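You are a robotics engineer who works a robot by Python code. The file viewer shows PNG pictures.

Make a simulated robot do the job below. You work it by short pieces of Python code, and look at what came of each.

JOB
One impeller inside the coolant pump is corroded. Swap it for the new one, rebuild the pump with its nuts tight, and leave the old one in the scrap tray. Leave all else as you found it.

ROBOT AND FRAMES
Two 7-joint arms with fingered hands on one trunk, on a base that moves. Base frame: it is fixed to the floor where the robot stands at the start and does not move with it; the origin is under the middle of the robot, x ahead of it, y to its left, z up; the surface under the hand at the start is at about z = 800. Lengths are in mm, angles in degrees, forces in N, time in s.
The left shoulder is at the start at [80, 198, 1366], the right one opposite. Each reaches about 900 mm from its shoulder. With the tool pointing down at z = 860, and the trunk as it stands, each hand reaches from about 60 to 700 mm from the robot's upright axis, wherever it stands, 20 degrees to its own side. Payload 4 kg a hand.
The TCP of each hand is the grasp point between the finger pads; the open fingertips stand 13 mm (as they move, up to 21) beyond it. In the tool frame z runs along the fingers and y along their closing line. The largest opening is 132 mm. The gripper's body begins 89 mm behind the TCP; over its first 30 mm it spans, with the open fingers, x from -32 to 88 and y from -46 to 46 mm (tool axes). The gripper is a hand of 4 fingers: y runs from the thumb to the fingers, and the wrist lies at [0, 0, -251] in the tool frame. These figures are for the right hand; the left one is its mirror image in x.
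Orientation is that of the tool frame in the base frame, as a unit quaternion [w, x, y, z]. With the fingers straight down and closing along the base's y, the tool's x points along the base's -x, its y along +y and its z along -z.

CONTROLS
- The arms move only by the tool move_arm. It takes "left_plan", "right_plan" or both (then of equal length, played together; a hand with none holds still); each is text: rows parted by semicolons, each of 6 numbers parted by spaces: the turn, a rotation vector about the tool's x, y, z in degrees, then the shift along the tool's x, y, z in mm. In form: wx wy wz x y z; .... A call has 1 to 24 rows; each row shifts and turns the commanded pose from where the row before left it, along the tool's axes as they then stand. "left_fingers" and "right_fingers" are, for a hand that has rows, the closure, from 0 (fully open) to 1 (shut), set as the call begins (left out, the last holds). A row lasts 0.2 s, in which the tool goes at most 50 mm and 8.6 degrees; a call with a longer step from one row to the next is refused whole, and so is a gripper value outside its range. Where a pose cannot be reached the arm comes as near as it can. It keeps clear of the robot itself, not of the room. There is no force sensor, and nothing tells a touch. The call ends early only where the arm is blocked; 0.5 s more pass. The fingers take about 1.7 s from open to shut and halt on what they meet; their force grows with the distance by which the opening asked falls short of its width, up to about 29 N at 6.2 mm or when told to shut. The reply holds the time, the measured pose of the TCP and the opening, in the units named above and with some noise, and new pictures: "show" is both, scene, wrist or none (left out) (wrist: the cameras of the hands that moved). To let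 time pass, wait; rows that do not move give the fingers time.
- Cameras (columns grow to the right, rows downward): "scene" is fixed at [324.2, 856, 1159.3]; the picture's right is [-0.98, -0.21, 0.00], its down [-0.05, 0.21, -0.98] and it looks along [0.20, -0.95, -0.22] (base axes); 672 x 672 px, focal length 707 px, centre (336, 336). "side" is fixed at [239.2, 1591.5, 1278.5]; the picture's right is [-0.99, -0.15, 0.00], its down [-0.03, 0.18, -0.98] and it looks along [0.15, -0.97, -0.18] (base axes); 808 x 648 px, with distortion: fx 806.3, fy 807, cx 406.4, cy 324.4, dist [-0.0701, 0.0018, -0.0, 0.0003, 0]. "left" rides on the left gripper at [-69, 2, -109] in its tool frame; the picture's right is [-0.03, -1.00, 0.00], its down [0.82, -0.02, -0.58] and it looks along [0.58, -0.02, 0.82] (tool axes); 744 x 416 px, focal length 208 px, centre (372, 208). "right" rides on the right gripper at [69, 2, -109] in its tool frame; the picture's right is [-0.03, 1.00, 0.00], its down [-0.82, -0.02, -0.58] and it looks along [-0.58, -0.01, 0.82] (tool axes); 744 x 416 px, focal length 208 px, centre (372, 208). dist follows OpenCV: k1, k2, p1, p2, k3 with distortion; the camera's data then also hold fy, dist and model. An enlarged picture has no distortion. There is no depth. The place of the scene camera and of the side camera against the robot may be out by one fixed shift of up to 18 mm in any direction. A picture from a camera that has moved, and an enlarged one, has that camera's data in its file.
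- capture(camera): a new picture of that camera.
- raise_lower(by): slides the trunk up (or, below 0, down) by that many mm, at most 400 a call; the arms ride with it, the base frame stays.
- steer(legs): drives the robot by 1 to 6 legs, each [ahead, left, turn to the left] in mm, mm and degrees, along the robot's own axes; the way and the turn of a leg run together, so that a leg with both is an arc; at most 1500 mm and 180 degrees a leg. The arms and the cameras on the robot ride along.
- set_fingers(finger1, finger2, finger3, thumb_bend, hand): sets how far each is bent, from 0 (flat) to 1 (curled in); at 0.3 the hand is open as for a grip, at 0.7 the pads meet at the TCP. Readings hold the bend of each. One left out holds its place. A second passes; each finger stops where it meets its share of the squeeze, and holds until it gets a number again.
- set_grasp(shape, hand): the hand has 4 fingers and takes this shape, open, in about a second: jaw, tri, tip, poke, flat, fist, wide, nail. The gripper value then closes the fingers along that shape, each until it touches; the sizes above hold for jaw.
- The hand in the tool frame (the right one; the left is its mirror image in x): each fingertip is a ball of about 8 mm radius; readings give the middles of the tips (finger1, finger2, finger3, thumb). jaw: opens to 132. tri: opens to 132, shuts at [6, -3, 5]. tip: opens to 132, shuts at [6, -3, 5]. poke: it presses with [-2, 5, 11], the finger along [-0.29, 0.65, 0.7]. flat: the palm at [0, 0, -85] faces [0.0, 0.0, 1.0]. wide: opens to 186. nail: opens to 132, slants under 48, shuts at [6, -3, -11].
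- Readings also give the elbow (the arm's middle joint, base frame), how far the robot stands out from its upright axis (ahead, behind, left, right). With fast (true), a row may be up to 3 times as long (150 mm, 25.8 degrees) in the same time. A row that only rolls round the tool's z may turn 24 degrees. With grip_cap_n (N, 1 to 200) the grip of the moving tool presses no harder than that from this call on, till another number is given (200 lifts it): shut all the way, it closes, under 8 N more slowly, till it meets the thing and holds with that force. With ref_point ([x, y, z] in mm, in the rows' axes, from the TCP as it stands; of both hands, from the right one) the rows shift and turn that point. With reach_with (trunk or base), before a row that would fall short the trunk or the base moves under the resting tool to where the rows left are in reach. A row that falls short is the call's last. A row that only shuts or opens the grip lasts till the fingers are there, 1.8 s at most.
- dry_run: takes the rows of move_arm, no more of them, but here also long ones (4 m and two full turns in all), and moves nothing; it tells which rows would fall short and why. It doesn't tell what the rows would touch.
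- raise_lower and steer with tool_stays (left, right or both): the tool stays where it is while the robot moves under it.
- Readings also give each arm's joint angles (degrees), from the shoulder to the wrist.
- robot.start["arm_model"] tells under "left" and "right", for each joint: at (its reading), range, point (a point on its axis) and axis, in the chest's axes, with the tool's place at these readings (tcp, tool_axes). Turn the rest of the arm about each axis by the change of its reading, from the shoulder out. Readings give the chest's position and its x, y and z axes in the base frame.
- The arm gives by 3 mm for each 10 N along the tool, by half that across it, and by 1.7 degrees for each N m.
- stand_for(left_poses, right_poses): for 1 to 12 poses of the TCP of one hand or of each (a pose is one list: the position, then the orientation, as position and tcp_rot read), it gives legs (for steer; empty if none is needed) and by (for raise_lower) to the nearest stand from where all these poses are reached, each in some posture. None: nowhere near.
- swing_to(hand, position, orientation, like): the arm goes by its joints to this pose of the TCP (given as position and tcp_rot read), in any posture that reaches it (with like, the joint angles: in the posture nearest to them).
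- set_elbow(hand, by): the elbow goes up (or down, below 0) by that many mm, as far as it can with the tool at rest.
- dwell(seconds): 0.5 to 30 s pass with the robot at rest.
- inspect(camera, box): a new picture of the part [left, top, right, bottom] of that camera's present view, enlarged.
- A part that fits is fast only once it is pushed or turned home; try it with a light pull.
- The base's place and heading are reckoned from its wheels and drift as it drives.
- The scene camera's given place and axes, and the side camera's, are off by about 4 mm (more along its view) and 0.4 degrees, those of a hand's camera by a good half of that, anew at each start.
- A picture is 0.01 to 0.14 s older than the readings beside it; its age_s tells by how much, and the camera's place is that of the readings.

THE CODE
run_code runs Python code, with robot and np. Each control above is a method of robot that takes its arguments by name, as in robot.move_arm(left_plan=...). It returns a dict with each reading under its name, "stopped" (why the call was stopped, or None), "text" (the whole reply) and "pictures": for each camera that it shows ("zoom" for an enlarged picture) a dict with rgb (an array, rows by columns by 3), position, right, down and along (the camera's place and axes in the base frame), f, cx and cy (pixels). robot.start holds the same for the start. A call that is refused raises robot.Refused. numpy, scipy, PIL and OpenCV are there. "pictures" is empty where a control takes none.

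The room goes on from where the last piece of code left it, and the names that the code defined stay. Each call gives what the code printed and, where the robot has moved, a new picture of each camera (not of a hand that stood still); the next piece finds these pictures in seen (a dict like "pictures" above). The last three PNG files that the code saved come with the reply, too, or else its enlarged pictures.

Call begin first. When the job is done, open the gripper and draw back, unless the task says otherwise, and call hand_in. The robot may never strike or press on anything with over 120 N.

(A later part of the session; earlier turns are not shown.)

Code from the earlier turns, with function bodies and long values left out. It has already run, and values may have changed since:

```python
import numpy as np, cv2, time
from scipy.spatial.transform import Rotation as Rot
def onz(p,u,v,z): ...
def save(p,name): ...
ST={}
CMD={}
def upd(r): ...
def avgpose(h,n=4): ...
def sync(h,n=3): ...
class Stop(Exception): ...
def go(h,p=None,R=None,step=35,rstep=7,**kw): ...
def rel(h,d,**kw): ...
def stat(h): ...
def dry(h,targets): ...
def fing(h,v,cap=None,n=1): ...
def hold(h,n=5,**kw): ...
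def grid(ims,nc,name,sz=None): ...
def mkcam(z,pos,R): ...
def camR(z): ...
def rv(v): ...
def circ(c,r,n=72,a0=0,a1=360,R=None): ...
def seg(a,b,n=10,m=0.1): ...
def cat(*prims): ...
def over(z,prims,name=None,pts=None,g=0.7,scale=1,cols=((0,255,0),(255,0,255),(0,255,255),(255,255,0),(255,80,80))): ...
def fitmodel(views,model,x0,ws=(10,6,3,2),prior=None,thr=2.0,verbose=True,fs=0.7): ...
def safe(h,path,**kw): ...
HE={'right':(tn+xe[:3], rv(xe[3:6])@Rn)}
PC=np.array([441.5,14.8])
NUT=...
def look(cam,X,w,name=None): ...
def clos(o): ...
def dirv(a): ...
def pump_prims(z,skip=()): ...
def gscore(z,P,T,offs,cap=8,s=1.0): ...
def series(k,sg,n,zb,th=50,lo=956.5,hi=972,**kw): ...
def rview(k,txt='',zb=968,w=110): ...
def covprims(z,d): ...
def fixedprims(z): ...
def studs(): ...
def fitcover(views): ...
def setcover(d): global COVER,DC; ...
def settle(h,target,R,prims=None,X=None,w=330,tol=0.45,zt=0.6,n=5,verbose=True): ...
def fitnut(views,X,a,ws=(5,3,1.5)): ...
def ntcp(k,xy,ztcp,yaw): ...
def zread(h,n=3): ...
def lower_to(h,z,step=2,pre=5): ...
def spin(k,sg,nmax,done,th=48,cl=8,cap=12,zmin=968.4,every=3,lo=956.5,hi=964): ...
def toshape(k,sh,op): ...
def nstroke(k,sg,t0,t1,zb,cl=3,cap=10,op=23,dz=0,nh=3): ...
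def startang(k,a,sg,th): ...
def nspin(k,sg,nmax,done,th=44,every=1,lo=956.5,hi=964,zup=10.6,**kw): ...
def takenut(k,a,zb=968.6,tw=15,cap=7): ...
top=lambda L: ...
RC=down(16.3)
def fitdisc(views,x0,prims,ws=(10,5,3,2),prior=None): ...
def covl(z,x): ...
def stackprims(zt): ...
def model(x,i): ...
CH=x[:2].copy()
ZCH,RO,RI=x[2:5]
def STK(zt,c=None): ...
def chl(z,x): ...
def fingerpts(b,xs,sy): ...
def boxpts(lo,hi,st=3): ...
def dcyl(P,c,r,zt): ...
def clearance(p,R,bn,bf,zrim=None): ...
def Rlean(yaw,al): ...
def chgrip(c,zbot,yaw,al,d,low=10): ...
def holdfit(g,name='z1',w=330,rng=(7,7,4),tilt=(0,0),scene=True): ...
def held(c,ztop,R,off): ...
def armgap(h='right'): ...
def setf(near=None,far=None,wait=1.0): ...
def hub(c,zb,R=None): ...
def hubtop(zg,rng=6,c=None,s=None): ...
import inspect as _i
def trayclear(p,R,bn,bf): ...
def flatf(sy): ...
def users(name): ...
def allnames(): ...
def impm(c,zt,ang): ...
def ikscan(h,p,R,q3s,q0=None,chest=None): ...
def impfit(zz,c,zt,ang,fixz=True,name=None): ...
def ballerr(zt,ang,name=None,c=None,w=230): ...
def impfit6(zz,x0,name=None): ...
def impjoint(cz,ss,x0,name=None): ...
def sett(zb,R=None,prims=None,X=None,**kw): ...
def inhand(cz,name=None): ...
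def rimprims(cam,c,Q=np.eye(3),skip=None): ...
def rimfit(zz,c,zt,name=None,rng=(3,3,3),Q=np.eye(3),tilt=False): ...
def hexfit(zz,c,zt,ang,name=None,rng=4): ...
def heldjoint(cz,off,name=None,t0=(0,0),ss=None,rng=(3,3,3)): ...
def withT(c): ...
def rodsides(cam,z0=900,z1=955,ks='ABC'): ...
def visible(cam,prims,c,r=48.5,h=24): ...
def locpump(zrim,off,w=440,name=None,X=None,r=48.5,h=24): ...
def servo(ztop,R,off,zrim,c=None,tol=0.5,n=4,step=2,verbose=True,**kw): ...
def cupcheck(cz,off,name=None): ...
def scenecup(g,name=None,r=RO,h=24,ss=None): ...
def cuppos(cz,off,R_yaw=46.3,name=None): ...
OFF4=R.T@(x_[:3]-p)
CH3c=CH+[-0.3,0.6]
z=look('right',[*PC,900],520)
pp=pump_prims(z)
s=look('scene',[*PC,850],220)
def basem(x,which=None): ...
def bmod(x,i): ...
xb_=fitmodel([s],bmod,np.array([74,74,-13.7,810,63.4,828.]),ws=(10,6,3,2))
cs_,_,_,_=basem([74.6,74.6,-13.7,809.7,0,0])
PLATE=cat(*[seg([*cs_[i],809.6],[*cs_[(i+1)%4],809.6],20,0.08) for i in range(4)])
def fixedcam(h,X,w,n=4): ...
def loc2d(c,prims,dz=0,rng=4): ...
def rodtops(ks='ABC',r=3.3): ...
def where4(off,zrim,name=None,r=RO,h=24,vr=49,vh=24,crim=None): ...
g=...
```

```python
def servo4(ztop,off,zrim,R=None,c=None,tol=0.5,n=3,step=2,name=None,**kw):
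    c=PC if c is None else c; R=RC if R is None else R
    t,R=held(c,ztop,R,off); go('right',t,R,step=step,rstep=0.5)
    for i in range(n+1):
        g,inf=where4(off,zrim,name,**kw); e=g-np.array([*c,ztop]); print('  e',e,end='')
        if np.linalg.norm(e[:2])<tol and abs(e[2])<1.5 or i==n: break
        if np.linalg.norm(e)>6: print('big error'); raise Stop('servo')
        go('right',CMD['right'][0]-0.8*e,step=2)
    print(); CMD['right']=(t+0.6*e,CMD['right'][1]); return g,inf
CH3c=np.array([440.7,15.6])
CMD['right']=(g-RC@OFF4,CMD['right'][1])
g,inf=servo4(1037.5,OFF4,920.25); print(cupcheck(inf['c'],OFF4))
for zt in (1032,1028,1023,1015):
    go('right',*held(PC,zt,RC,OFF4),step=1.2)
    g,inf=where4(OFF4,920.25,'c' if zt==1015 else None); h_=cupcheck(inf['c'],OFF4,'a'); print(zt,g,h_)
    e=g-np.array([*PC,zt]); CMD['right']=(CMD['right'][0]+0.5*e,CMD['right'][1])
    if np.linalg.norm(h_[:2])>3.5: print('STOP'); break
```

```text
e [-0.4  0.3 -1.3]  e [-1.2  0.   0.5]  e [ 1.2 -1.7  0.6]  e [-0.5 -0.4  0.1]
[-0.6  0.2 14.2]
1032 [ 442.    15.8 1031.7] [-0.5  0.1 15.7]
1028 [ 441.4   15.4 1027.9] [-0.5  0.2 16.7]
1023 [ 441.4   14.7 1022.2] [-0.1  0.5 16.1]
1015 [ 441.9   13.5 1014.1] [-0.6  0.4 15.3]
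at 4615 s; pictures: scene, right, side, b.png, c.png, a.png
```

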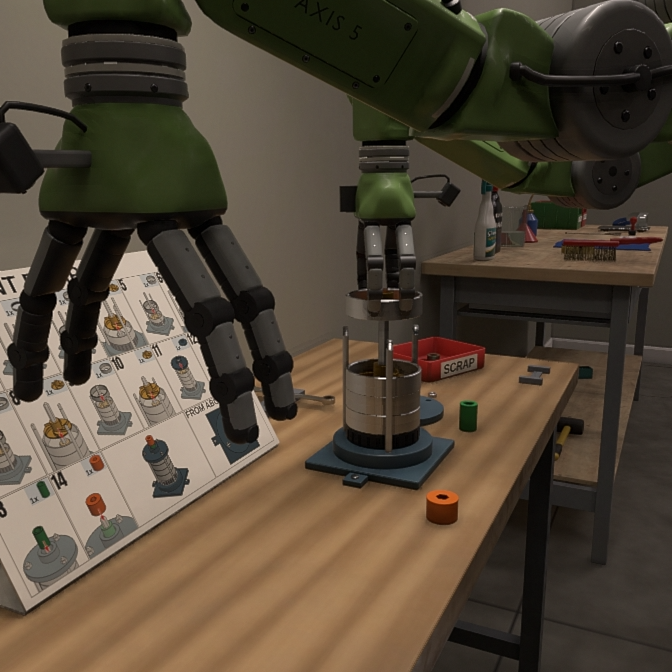

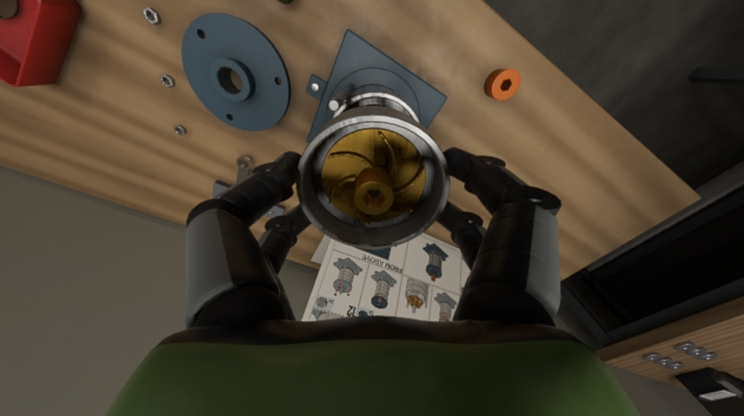

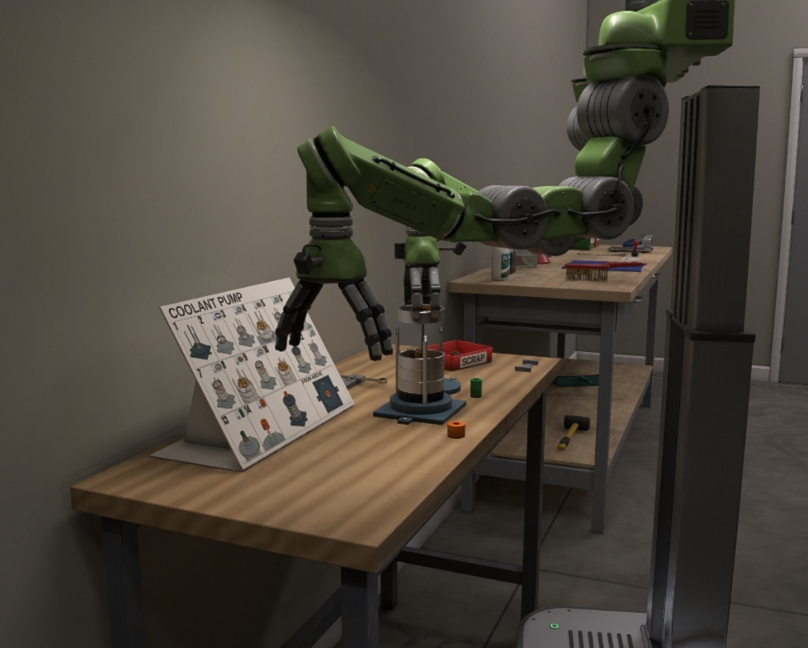

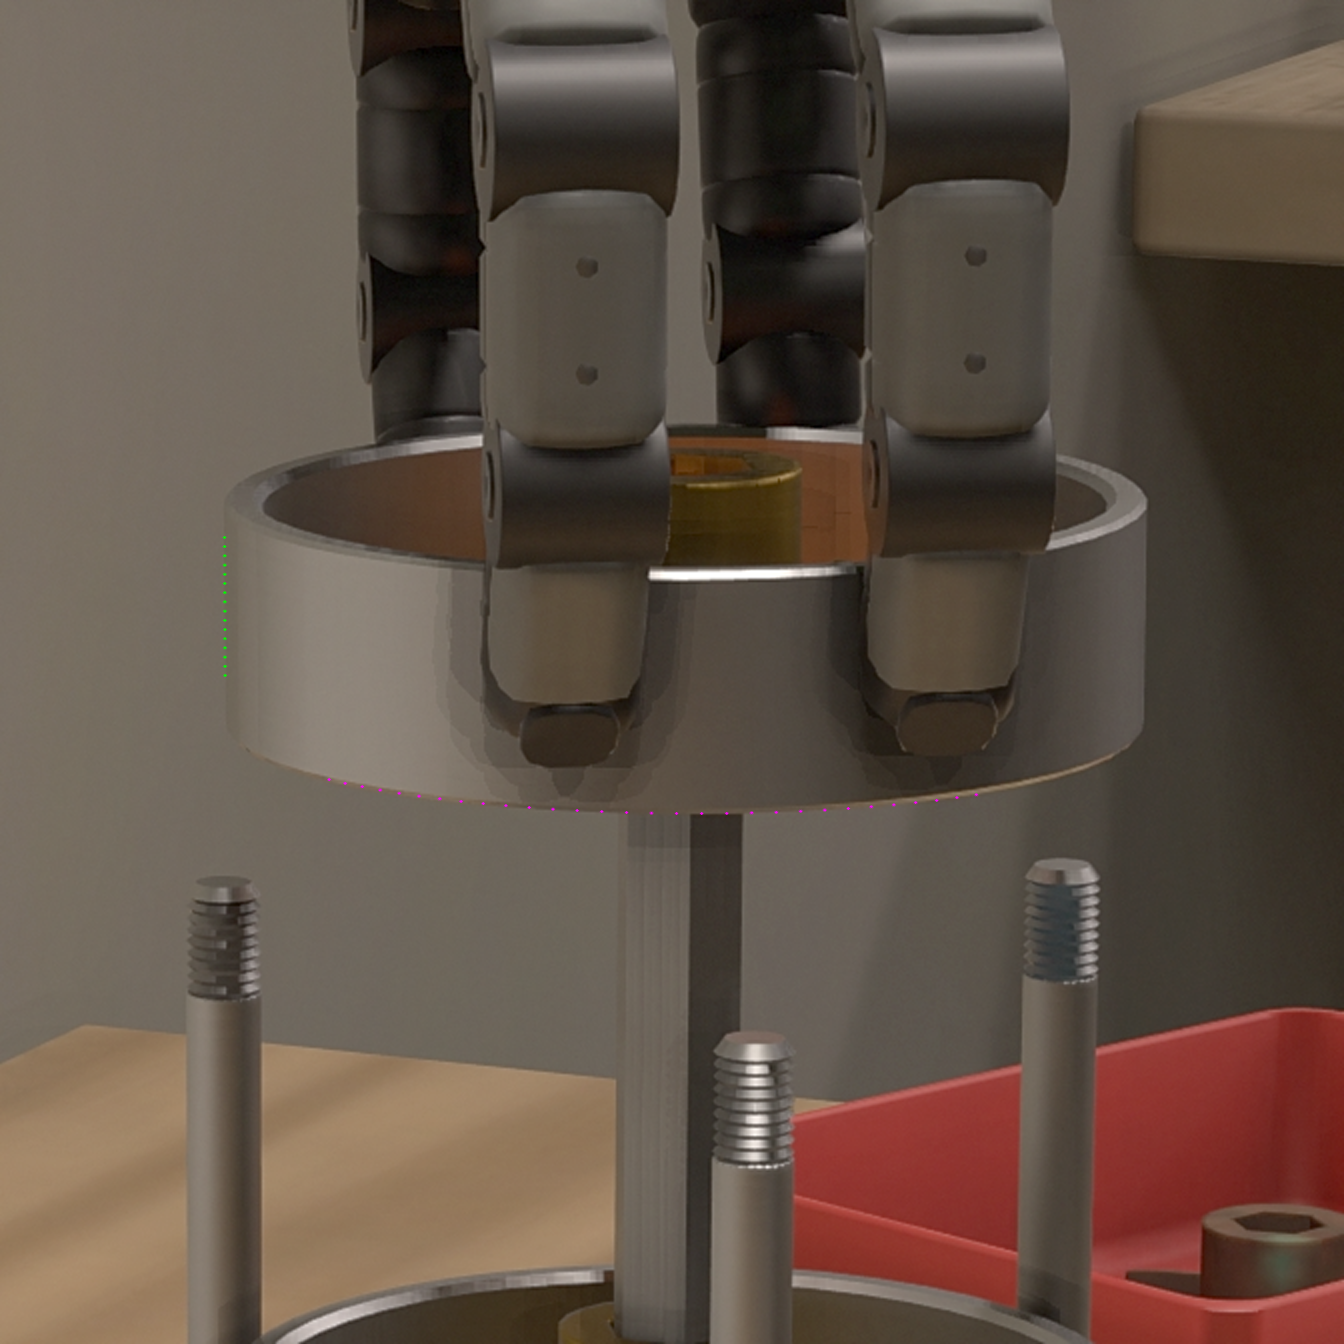

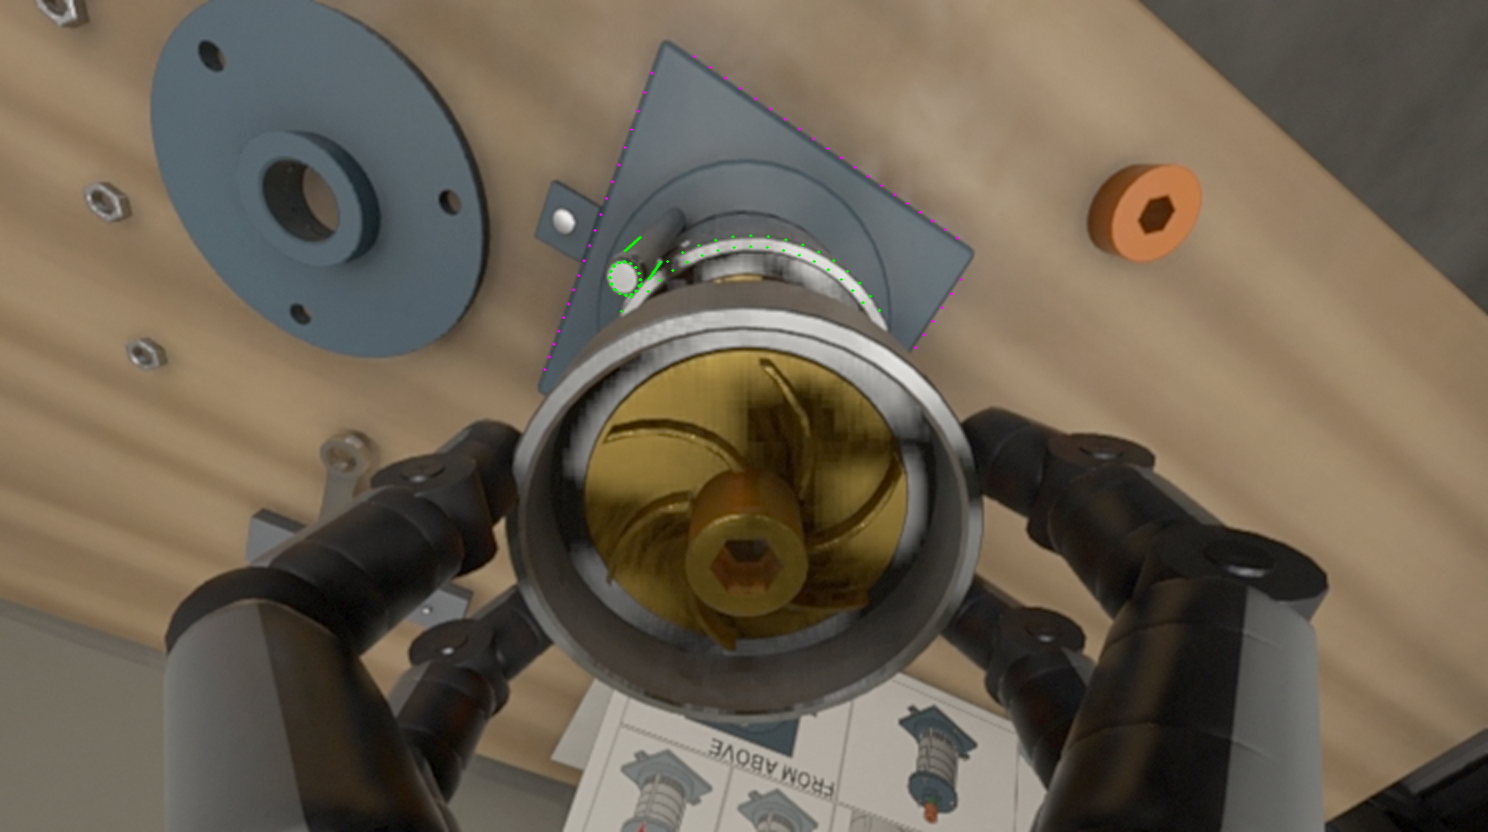

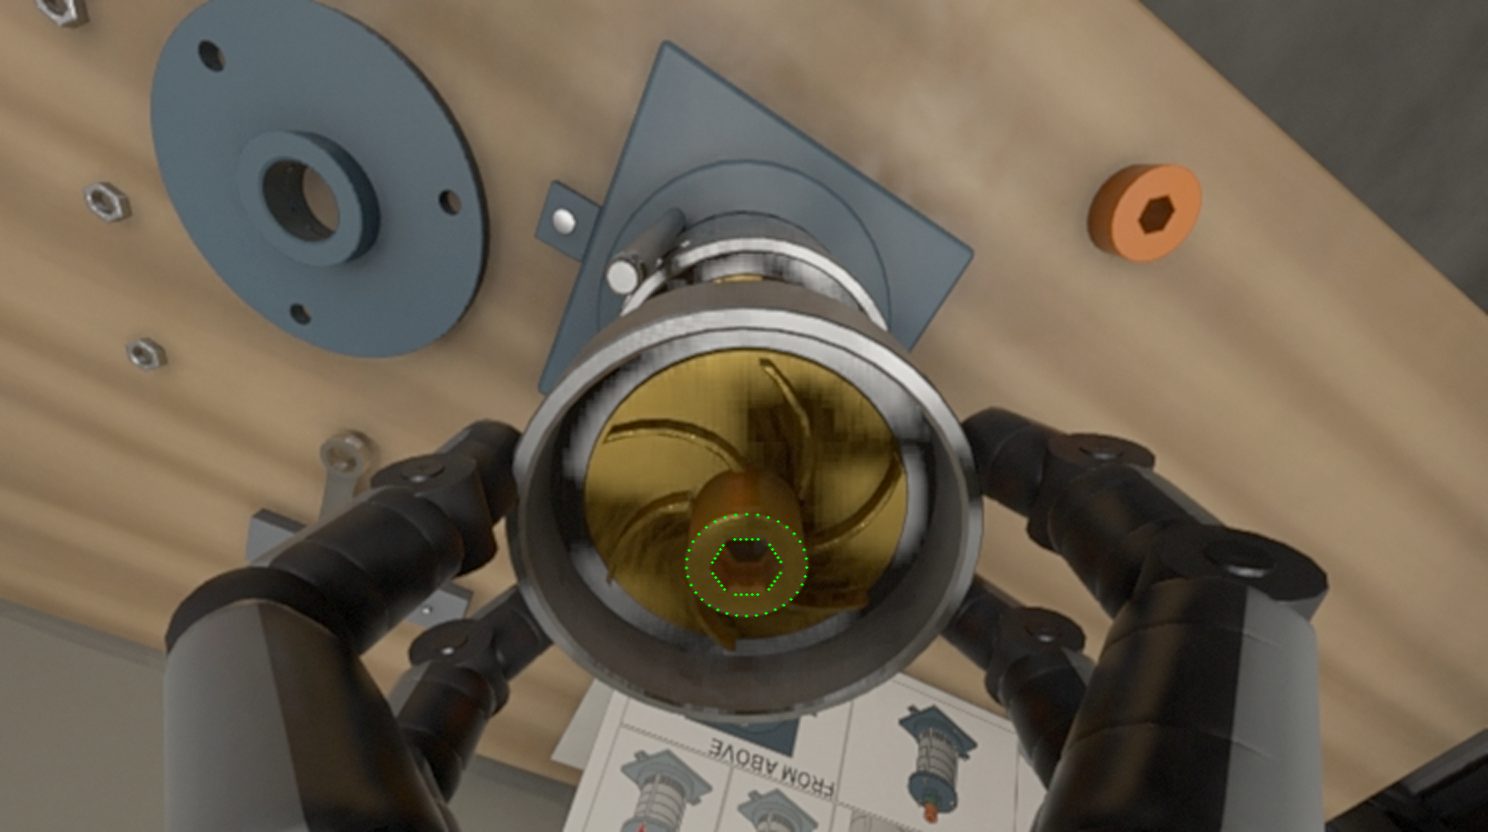

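```python
def cup4(name=None):
    g,inf=where4(OFF4,920.25,name); c=inf['c']; p,R=c['T']; g0=p+R@OFF4
    def mdl(x): return circ([x[0],x[1],g0[2]+3],11.75,30,106,286)
    gr=np.stack(np.meshgrid(np.arange(-3,3.01,0.15),np.arange(-3,3.01,0.15),[0],indexing='ij'),-1).reshape(-1,3)
    h=gr[gscore(c,*mdl(g0),gr,cap=5).argmax()][:2]; v_=dirv(106.3)[:2]
    g2=g.copy(); g2[:2]+=v_*0.6*((PC-h)@v_-g[:2]@v_); return g2,g,h
go('right',*held(PC,997,RC,OFF4),step=2)
for i in range(4):
    g2,g,h_=cup4(); e=g2-[*PC,997]; print(g2,g,h_)
    if np.linalg.norm(e[:2])<0.55 or i==3: break
    go('right',CMD['right'][0]-0.75*e,step=2)
CMD['right']=(held(PC,997,RC,OFF4)[0]+0.6*e,CMD['right'][1]); pics=[]
for zt in (993,990,986,979,971):
    go('right',*held(PC,zt,RC,OFF4),step=1.0 if zt>985 else 1.6)
    ss=look('scene',[*PC,975],112); dl,dz,_=scenecup(np.array([*PC,zt]),ss=ss); pr_=zread('right',2)+RC@OFF4; print(zt,dl,dz,pr_,ST['right_fingertips']); pics.append(ss['rgb'])
    if dz>2.0: print('STOP'); break
grid(pics[-4:],2,'b')
```

```text
[440.3  14.1 996.9] [440.3  14.  996.9] [-0.3  0.1]
[441.5  15.  997.2] [441.4  15.5 997.2] [-1.2 -0.2]
993 0.55 1.2 [443.7  14.8 993.9] [[18.3, 48.3, 4.7], [-17.5, 48.0, 5.4], [-18.3, -48.2, 4.7], [19.2, -48.1, 5.1]]
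990 0.4 0.4 [443.5  15.2 990. ] [[18.3, 48.3, 4.7], [-17.5, 48.0, 5.4], [-18.3, -48.2, 4.7], [19.2, -48.1, 5.1]]
986 0.6 1.3 [444.1  15.5 987.5] [[18.3, 48.3, 4.7], [-17.5, 48.0, 5.4], [-18.3, -48.2, 4.7], [19.2, -48.1, 5.1]]
979 0.2 0.9 [442.6  15.  979.7] [[18.3, 48.3, 4.7], [-17.5, 48.0, 5.4], [-18.3, -48.2, 4.7], [19.2, -48.1, 5.1]]
971 0.75 0.3 [442.8  14.7 971.9] [[18.3, 48.3, 4.7], [-17.5, 48.0, 5.4], [-18.3, -48.2, 4.7], [19.2, -48.1, 5.1]]
at 4634 s; pictures: scene, right, side, b.png
```

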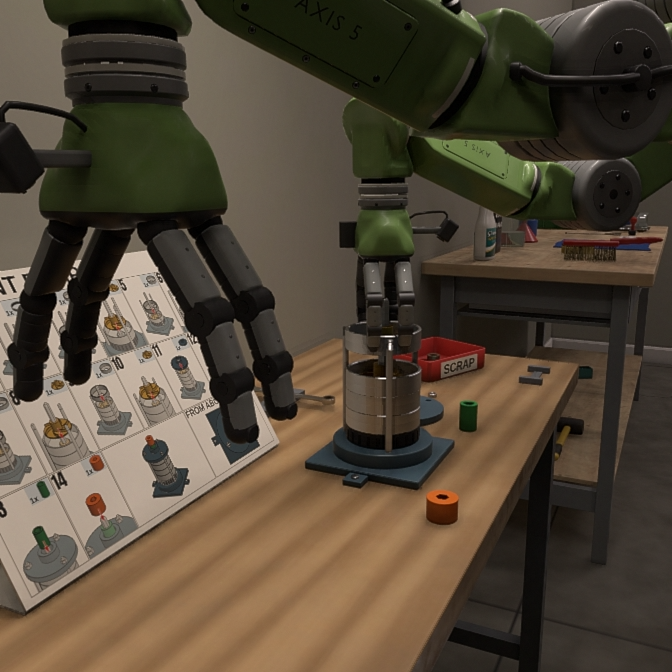

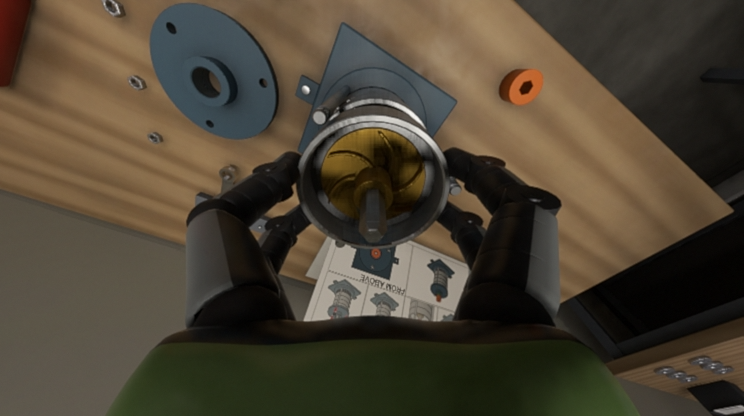

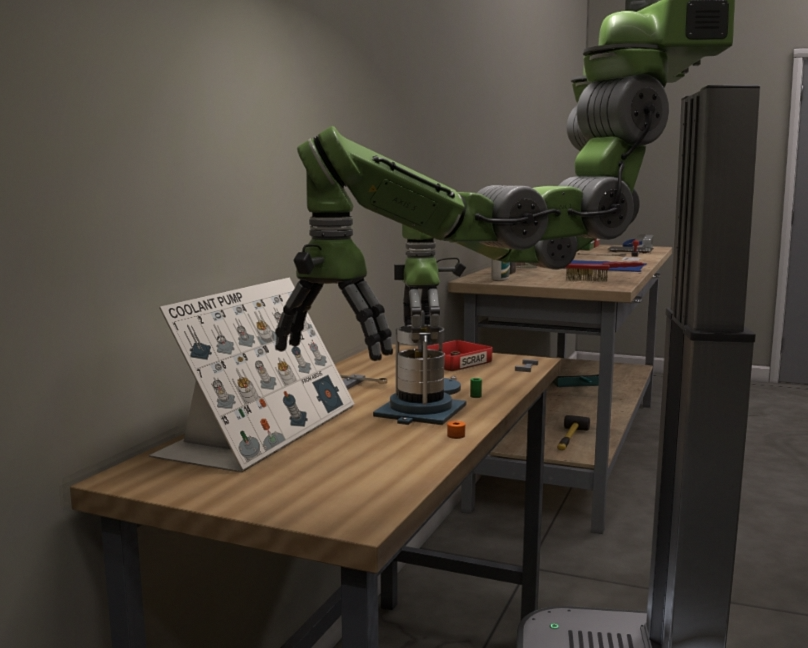

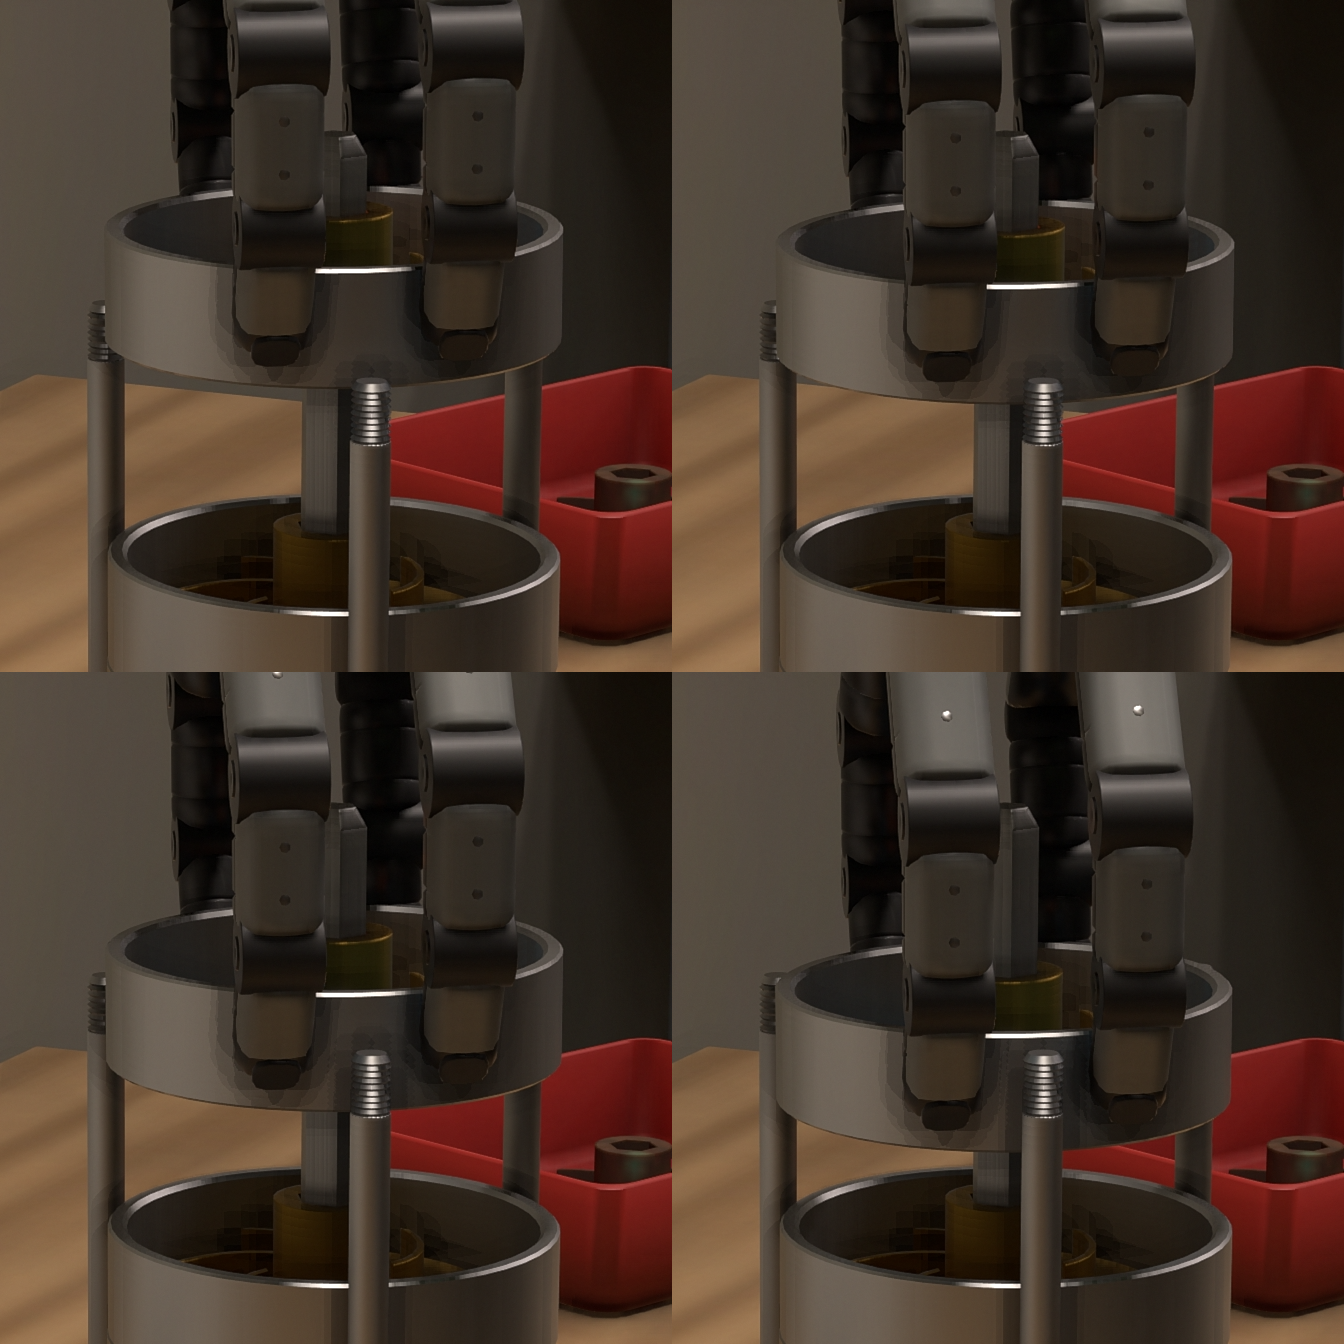

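```python
ok=True
for zt in (962,953,948):
    go('right',*held(PC+[-0.3,0],zt,RC,OFF4),step=1.6)
    ss=look('scene',[*PC,945],112); dl,dz,_=scenecup(np.array([*PC,zt]),ss=ss); print(zt,dl,dz,zread('right',2)+RC@OFF4)
    if dz>2.0: print('STOP'); ok=False; break
if ok:
    rel('right',[0,0,944.3-(zt+dz)],step=0.8)
    sa=look('scene',[*PC,940],112); print(scenecup(np.array([*PC,944.25]),ss=sa)[:2])
    fing('right',clos(88),cap=7,n=3); fing('right',clos(106),cap=7,n=3); print(ST['right_fingertips'])
    sb=look('scene',[*PC,940],112); print(scenecup(np.array([*PC,944.25]),ss=sb)[:2])
    p0=CMD['right'][0].copy()
    go('right',p0+[0,0,15],RC,step=3); go('right',p0+[0,0,50],RC,step=5); go('right',p0+[0,0,95],RC,step=10)
    ht=hubtop(950,4); print(ht[:2]); sc4=look('scene',[*PC,930],112)
    grid([sa['rgb'],sb['rgb']],2,'c'); over(sc4,[circ([*PC,950],11.8,24),circ([*CH,944.25],RO,48)],'b',scale=2)
    z=look('right',[*PC,940],330); save(z,'a')
```

```text
962 1.7 0.0 [443.   15.7 963.5]
953 1.4 0.4 [442.6  15.7 953.2]
948 -0.3 0.8 [443.2  15.5 948.7]
(np.float64(0.55), np.float64(0.3))
[[18.3, 61.0, 4.9], [-17.5, 61.3, 6.0], [-17.5, -60.2, 4.5], [19.3, -61.7, 4.7]]
(np.float64(-0.5), np.float64(-0.6))
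(np.float64(950.0), 0.86)
at 4651 s; pictures: scene, right, side, c.png, b.png, a.png
```

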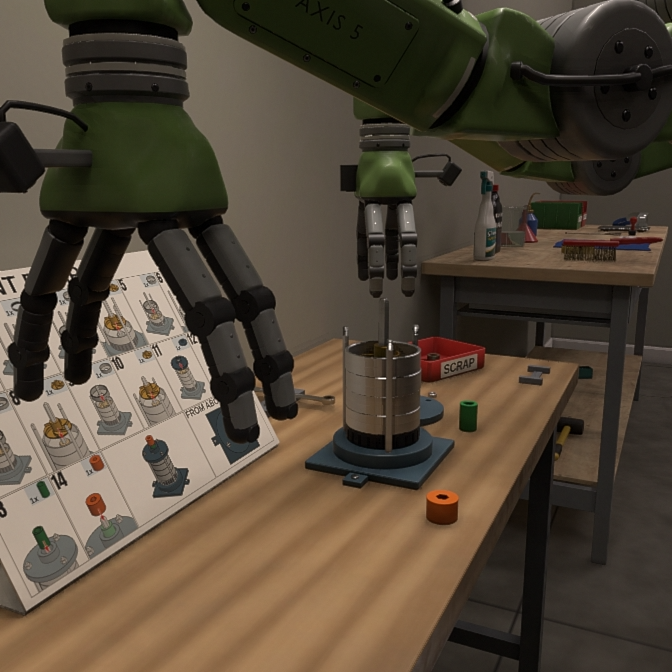

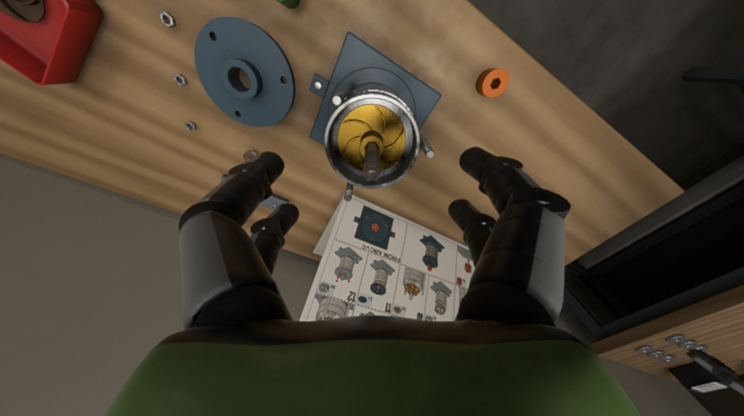

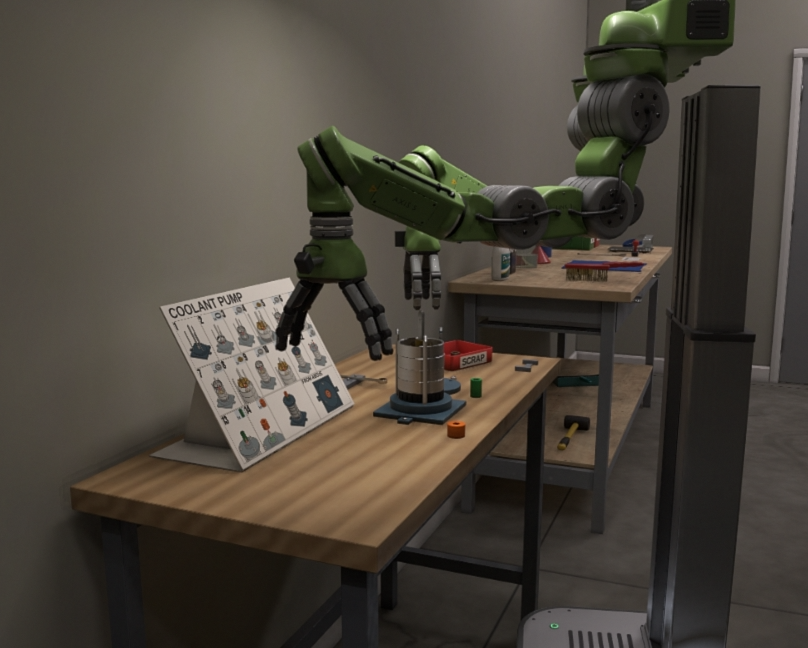

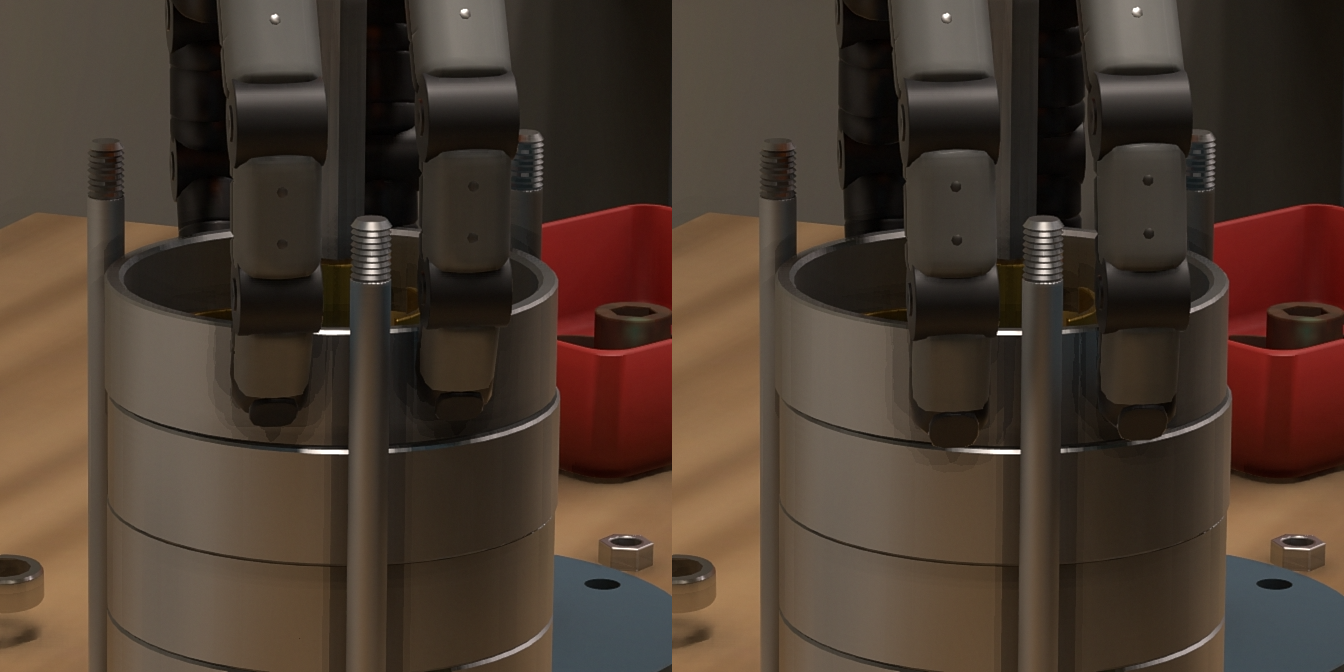

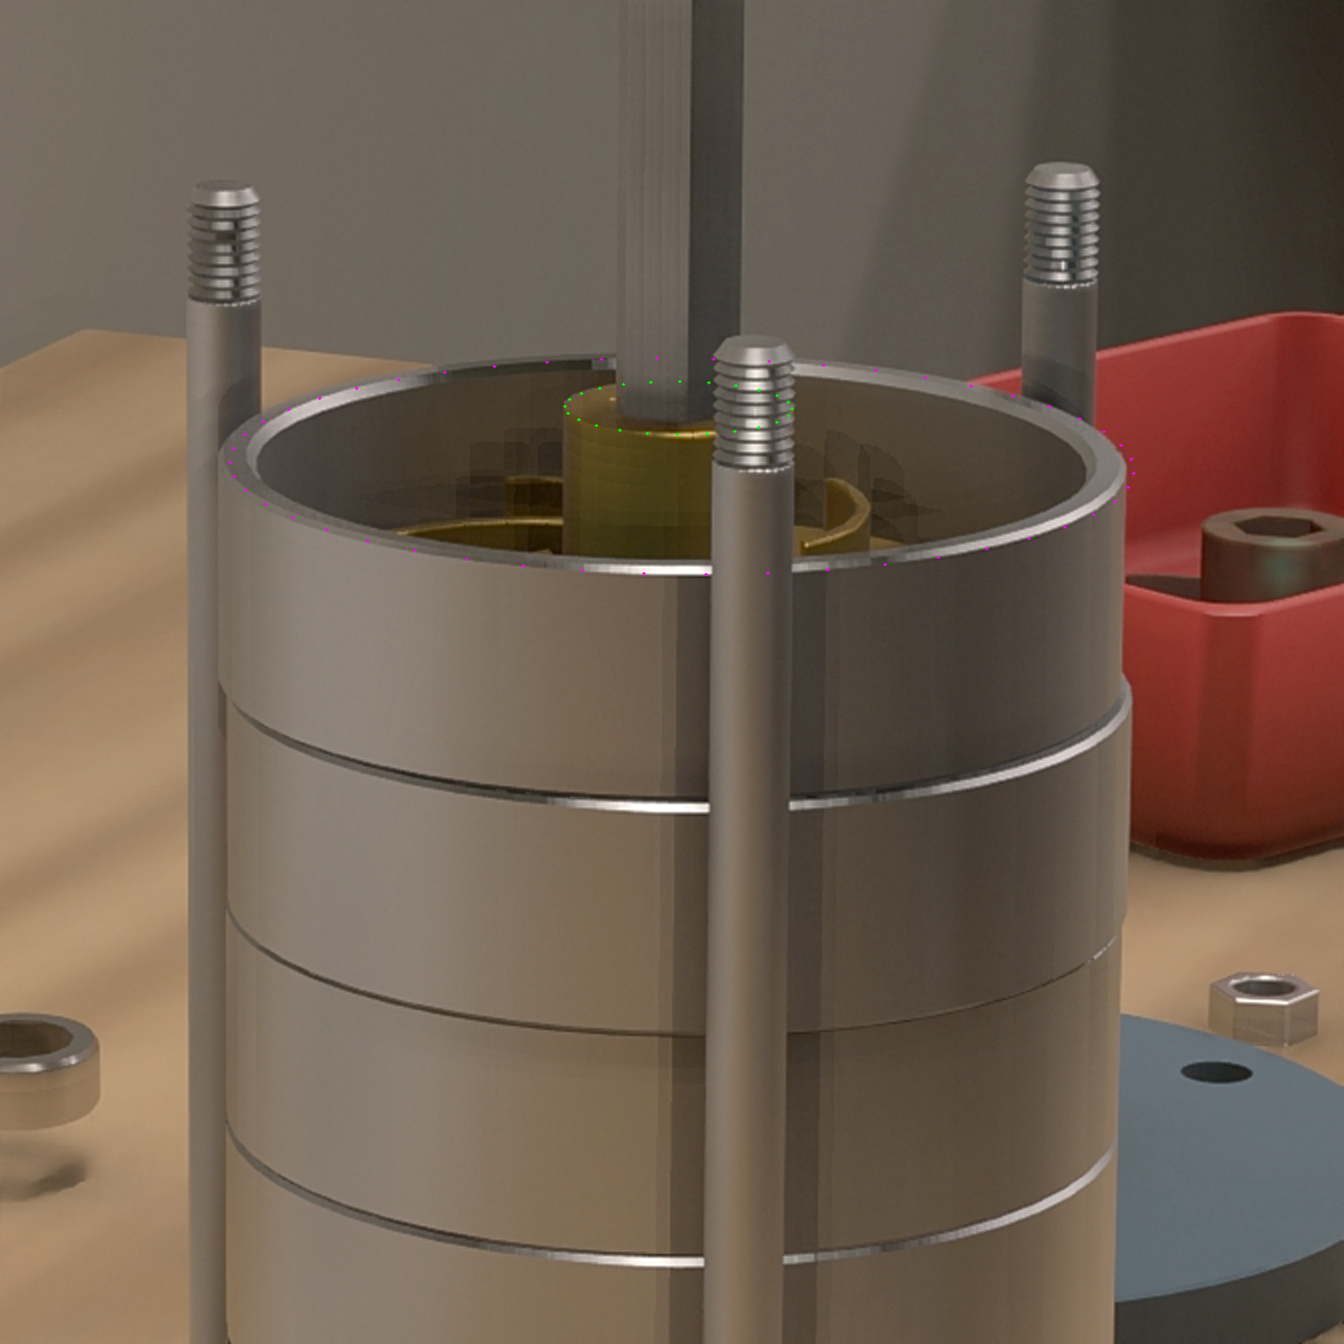

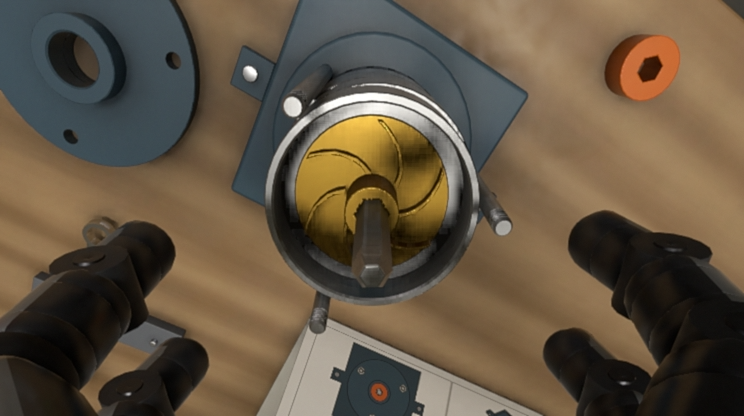

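```python
print(ST['trunk travel left (down, up)'])
r_=upd(robot.raise_lower(by=min(42,ST['trunk travel left (down, up)'][1]))); print(r_['stopped']); sync('right'); sync('left'); stat('right')
CVB=np.array([438.,-166.])
path=[(np.array([*CVB,1060.]),RC),(np.array([*CVB,880.]),RC)]
print(dry('right',path+[(np.array([*CVB,827.]),RC)]))
safe('right',path,step=18); fing('right',clos(52),cap=7,n=3); sync('right',5); stat('right')
RH_=np.linalg.norm(np.array(NUT['A'][:2])-PC); print(RH_)
def covm(c,zt,ang,cam=None,Q=np.eye(3),rh=5.2,bore=True):
    L=[circ([0,0,-0.3],63.3,72),circ([0,0,17],22.5,36),circ([0,0,17],14.8,24)]+[circ([*(51.85*dirv(ang+k)[:2]),0],rh,14) for k in(0,120,240)]
    P,T=cat(*L); return P@Q.T+np.array([*c,zt]),T@Q.T
z=fixedcam('right',[*CVB,813],330)
x_=fitmodel([z],lambda x,i:(z,*covm(x[:2],x[2],x[3],rh=x[4])),np.array([*CVB,812.5,106.3,5.2]),ws=(16,10,5,3,2)); print(x_)
over(z,[covm(x_[:2],x_[2],x_[3],rh=x_[4])],'a',scale=2)
```

```text
[-786.0, 54.0]
None
right pos [ 441.6   15.2 1079.6] err [0. 0. 0.] [ 0. -0. -0.] open 104.5 q [-30.4, -12.2, 76.5, 53.5, 105.9, 163.9, 29.9] chest 1424.6 t 4654.8
every row is in reach
right fingertips at the last pose, as now bent (base frame): [[404.0, -111.0, 820.0], [439.0, -101.0, 820.0], [472.0, -217.0, 820.0], [437.0, -228.0, 820.0]]
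right pos [ 438.9 -164.3  876.4] err [0. 0. 0.] [-0.  0. -0.] open 52.0 q [-5.2, -19.7, 46.7, 67.6, 141.6, 115.8, 40.2] chest 1432.5 t 4665.5
51.849999999999994
fit n 109 of 174 med 0.23 inl 0.9
[ 437.6 -166.7  811.3  103.6    4.4]
at 4668 s; pictures: scene, right, left, side, a.png
```

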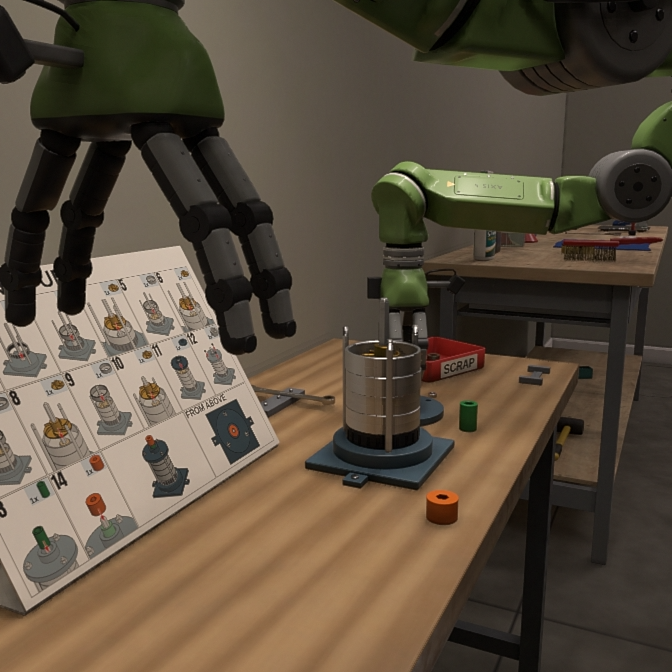

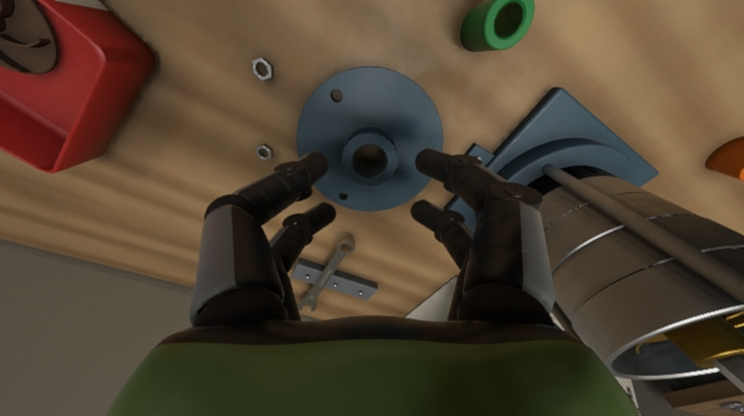

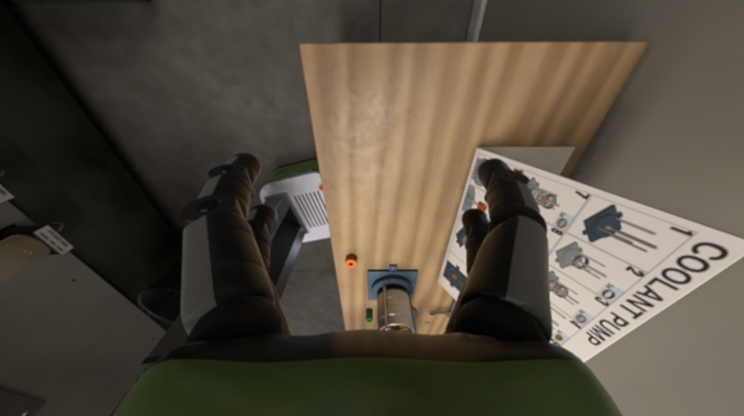

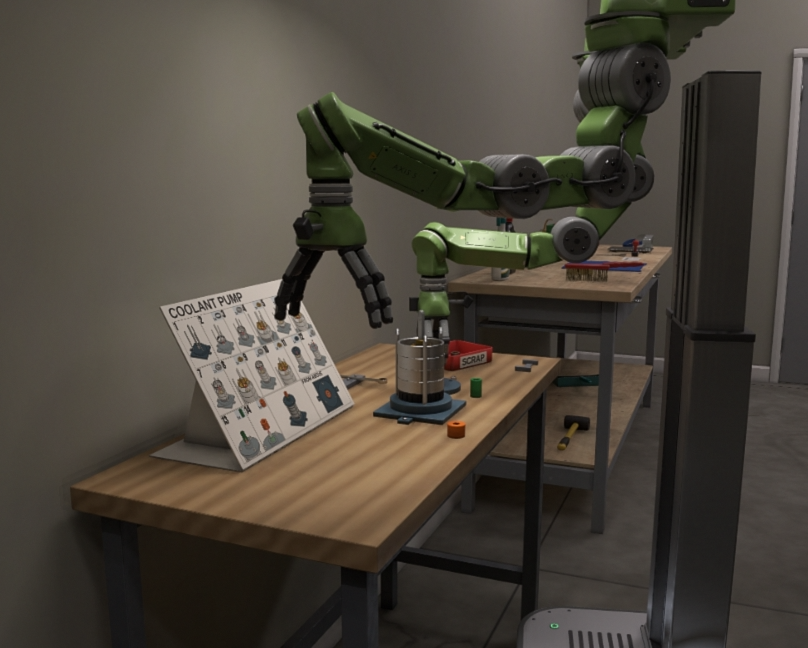

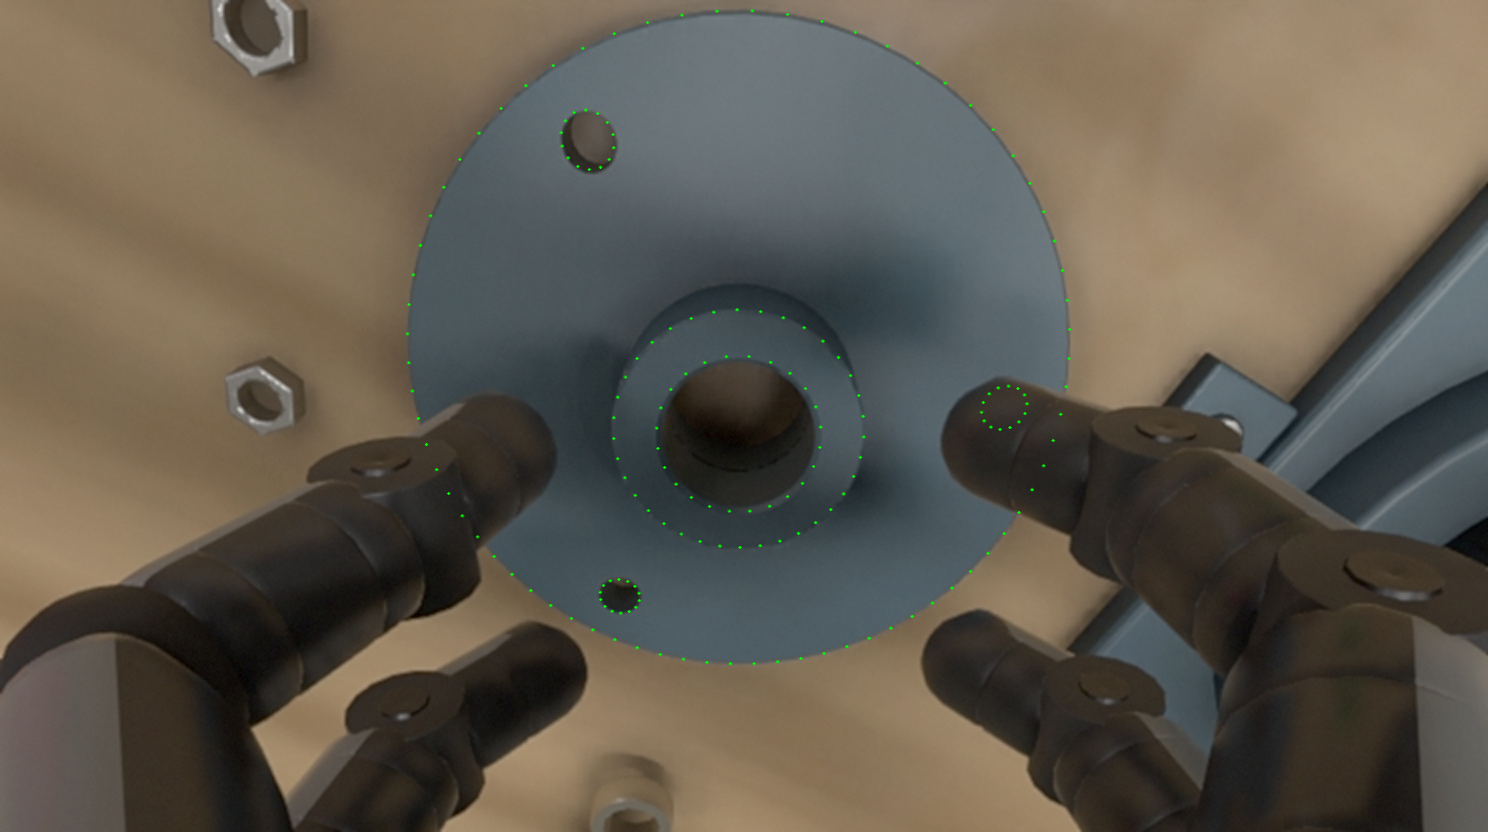

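```python
def covfit(c,x0,name=None,tilt=False,ws=(8,5,3,2),hide=True):
    def mdl(x):
        P,T=covm(x[:2],x[2],x[3],Q=rv([x[4],x[5],0]) if tilt else np.eye(3),rh=4.65); return P,T
    x=fitmodel([c],lambda x,i:(c,*mdl(x)),np.array(list(x0[:4])+(list(x0[4:6]) if len(x0)>4 else [0,0])*tilt,float),ws=ws,verbose=False)
    if name: over(c,[mdl(x)],name,scale=2)
    return x
xc=x_[:4].copy()
go('right',np.array([*xc[:2],846.]),RC,step=5)
z=fixedcam('right',[*CVB,813],400); xc=covfit(z,xc); p,R=z['T']; print(xc,p)
rel('right',np.array([*xc[:2],xc[2]+19])-p,step=3)
for i in range(3):
    z=fixedcam('right',[*CVB,813],440); xc=covfit(z,xc,'a'); p,R=z['T']; d_=np.array([*xc[:2],xc[2]+16.7])-p; print(xc,p,d_)
    if np.linalg.norm(d_[:2])<0.6 and abs(d_[2])<0.7: break
    rel('right',0.8*d_,step=1.5)
fing('right',1.0,cap=7,n=3); hold('right',3); fing('right',1.0,cap=20,n=3); print(ST['right_fingertips'])
z=fixedcam('right',[*CVB,813],440); xc=covfit(z,xc,tilt=True); p,R=z['T']; print(xc,R.T@(xc[:3]-p))
rel('right',[0,0,10],step=2); robot.dwell(seconds=1.0)
z=fixedcam('right',[*CVB,823],440); xc=covfit(z,xc+[0,0,9,0,0,0],'b',tilt=True,ws=(14,8,5,3,2)); p,R=z['T']; print(xc,R.T@(xc[:3]-p),ST['right_fingertips'])
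```

```text
[ 437.7 -165.9  812.2  103.5] [ 436.2 -166.1  848.2]
[ 437.5 -166.4  812.2  103.3] [ 438.3 -166.   832. ] [-0.8 -0.4 -3.1]
[ 438.6 -166.9  812.1  103.5] [ 438.7 -167.3  829.5] [-0.1  0.5 -0.7]
[[17.6, 20.1, 4.8], [-17.7, 20.4, 4.5], [-18.1, -20.6, 4.7], [19.4, -19.1, 4.1]]
[ 438.6 -165.9  811.6  103.1    0.1    0.8] [-0.3  0.1 16.3]
[ 437.2 -166.3  822.2  103.7    0.6    1.1] [-0.6 -0.2 16.8] [[17.9, 18.7, 4.5], [-17.8, 20.3, 5.0], [-17.7, -20.8, 5.4], [18.4, -19.3, 4.7]]
at 4688 s; pictures: scene, right, side, a.png, b.png
```

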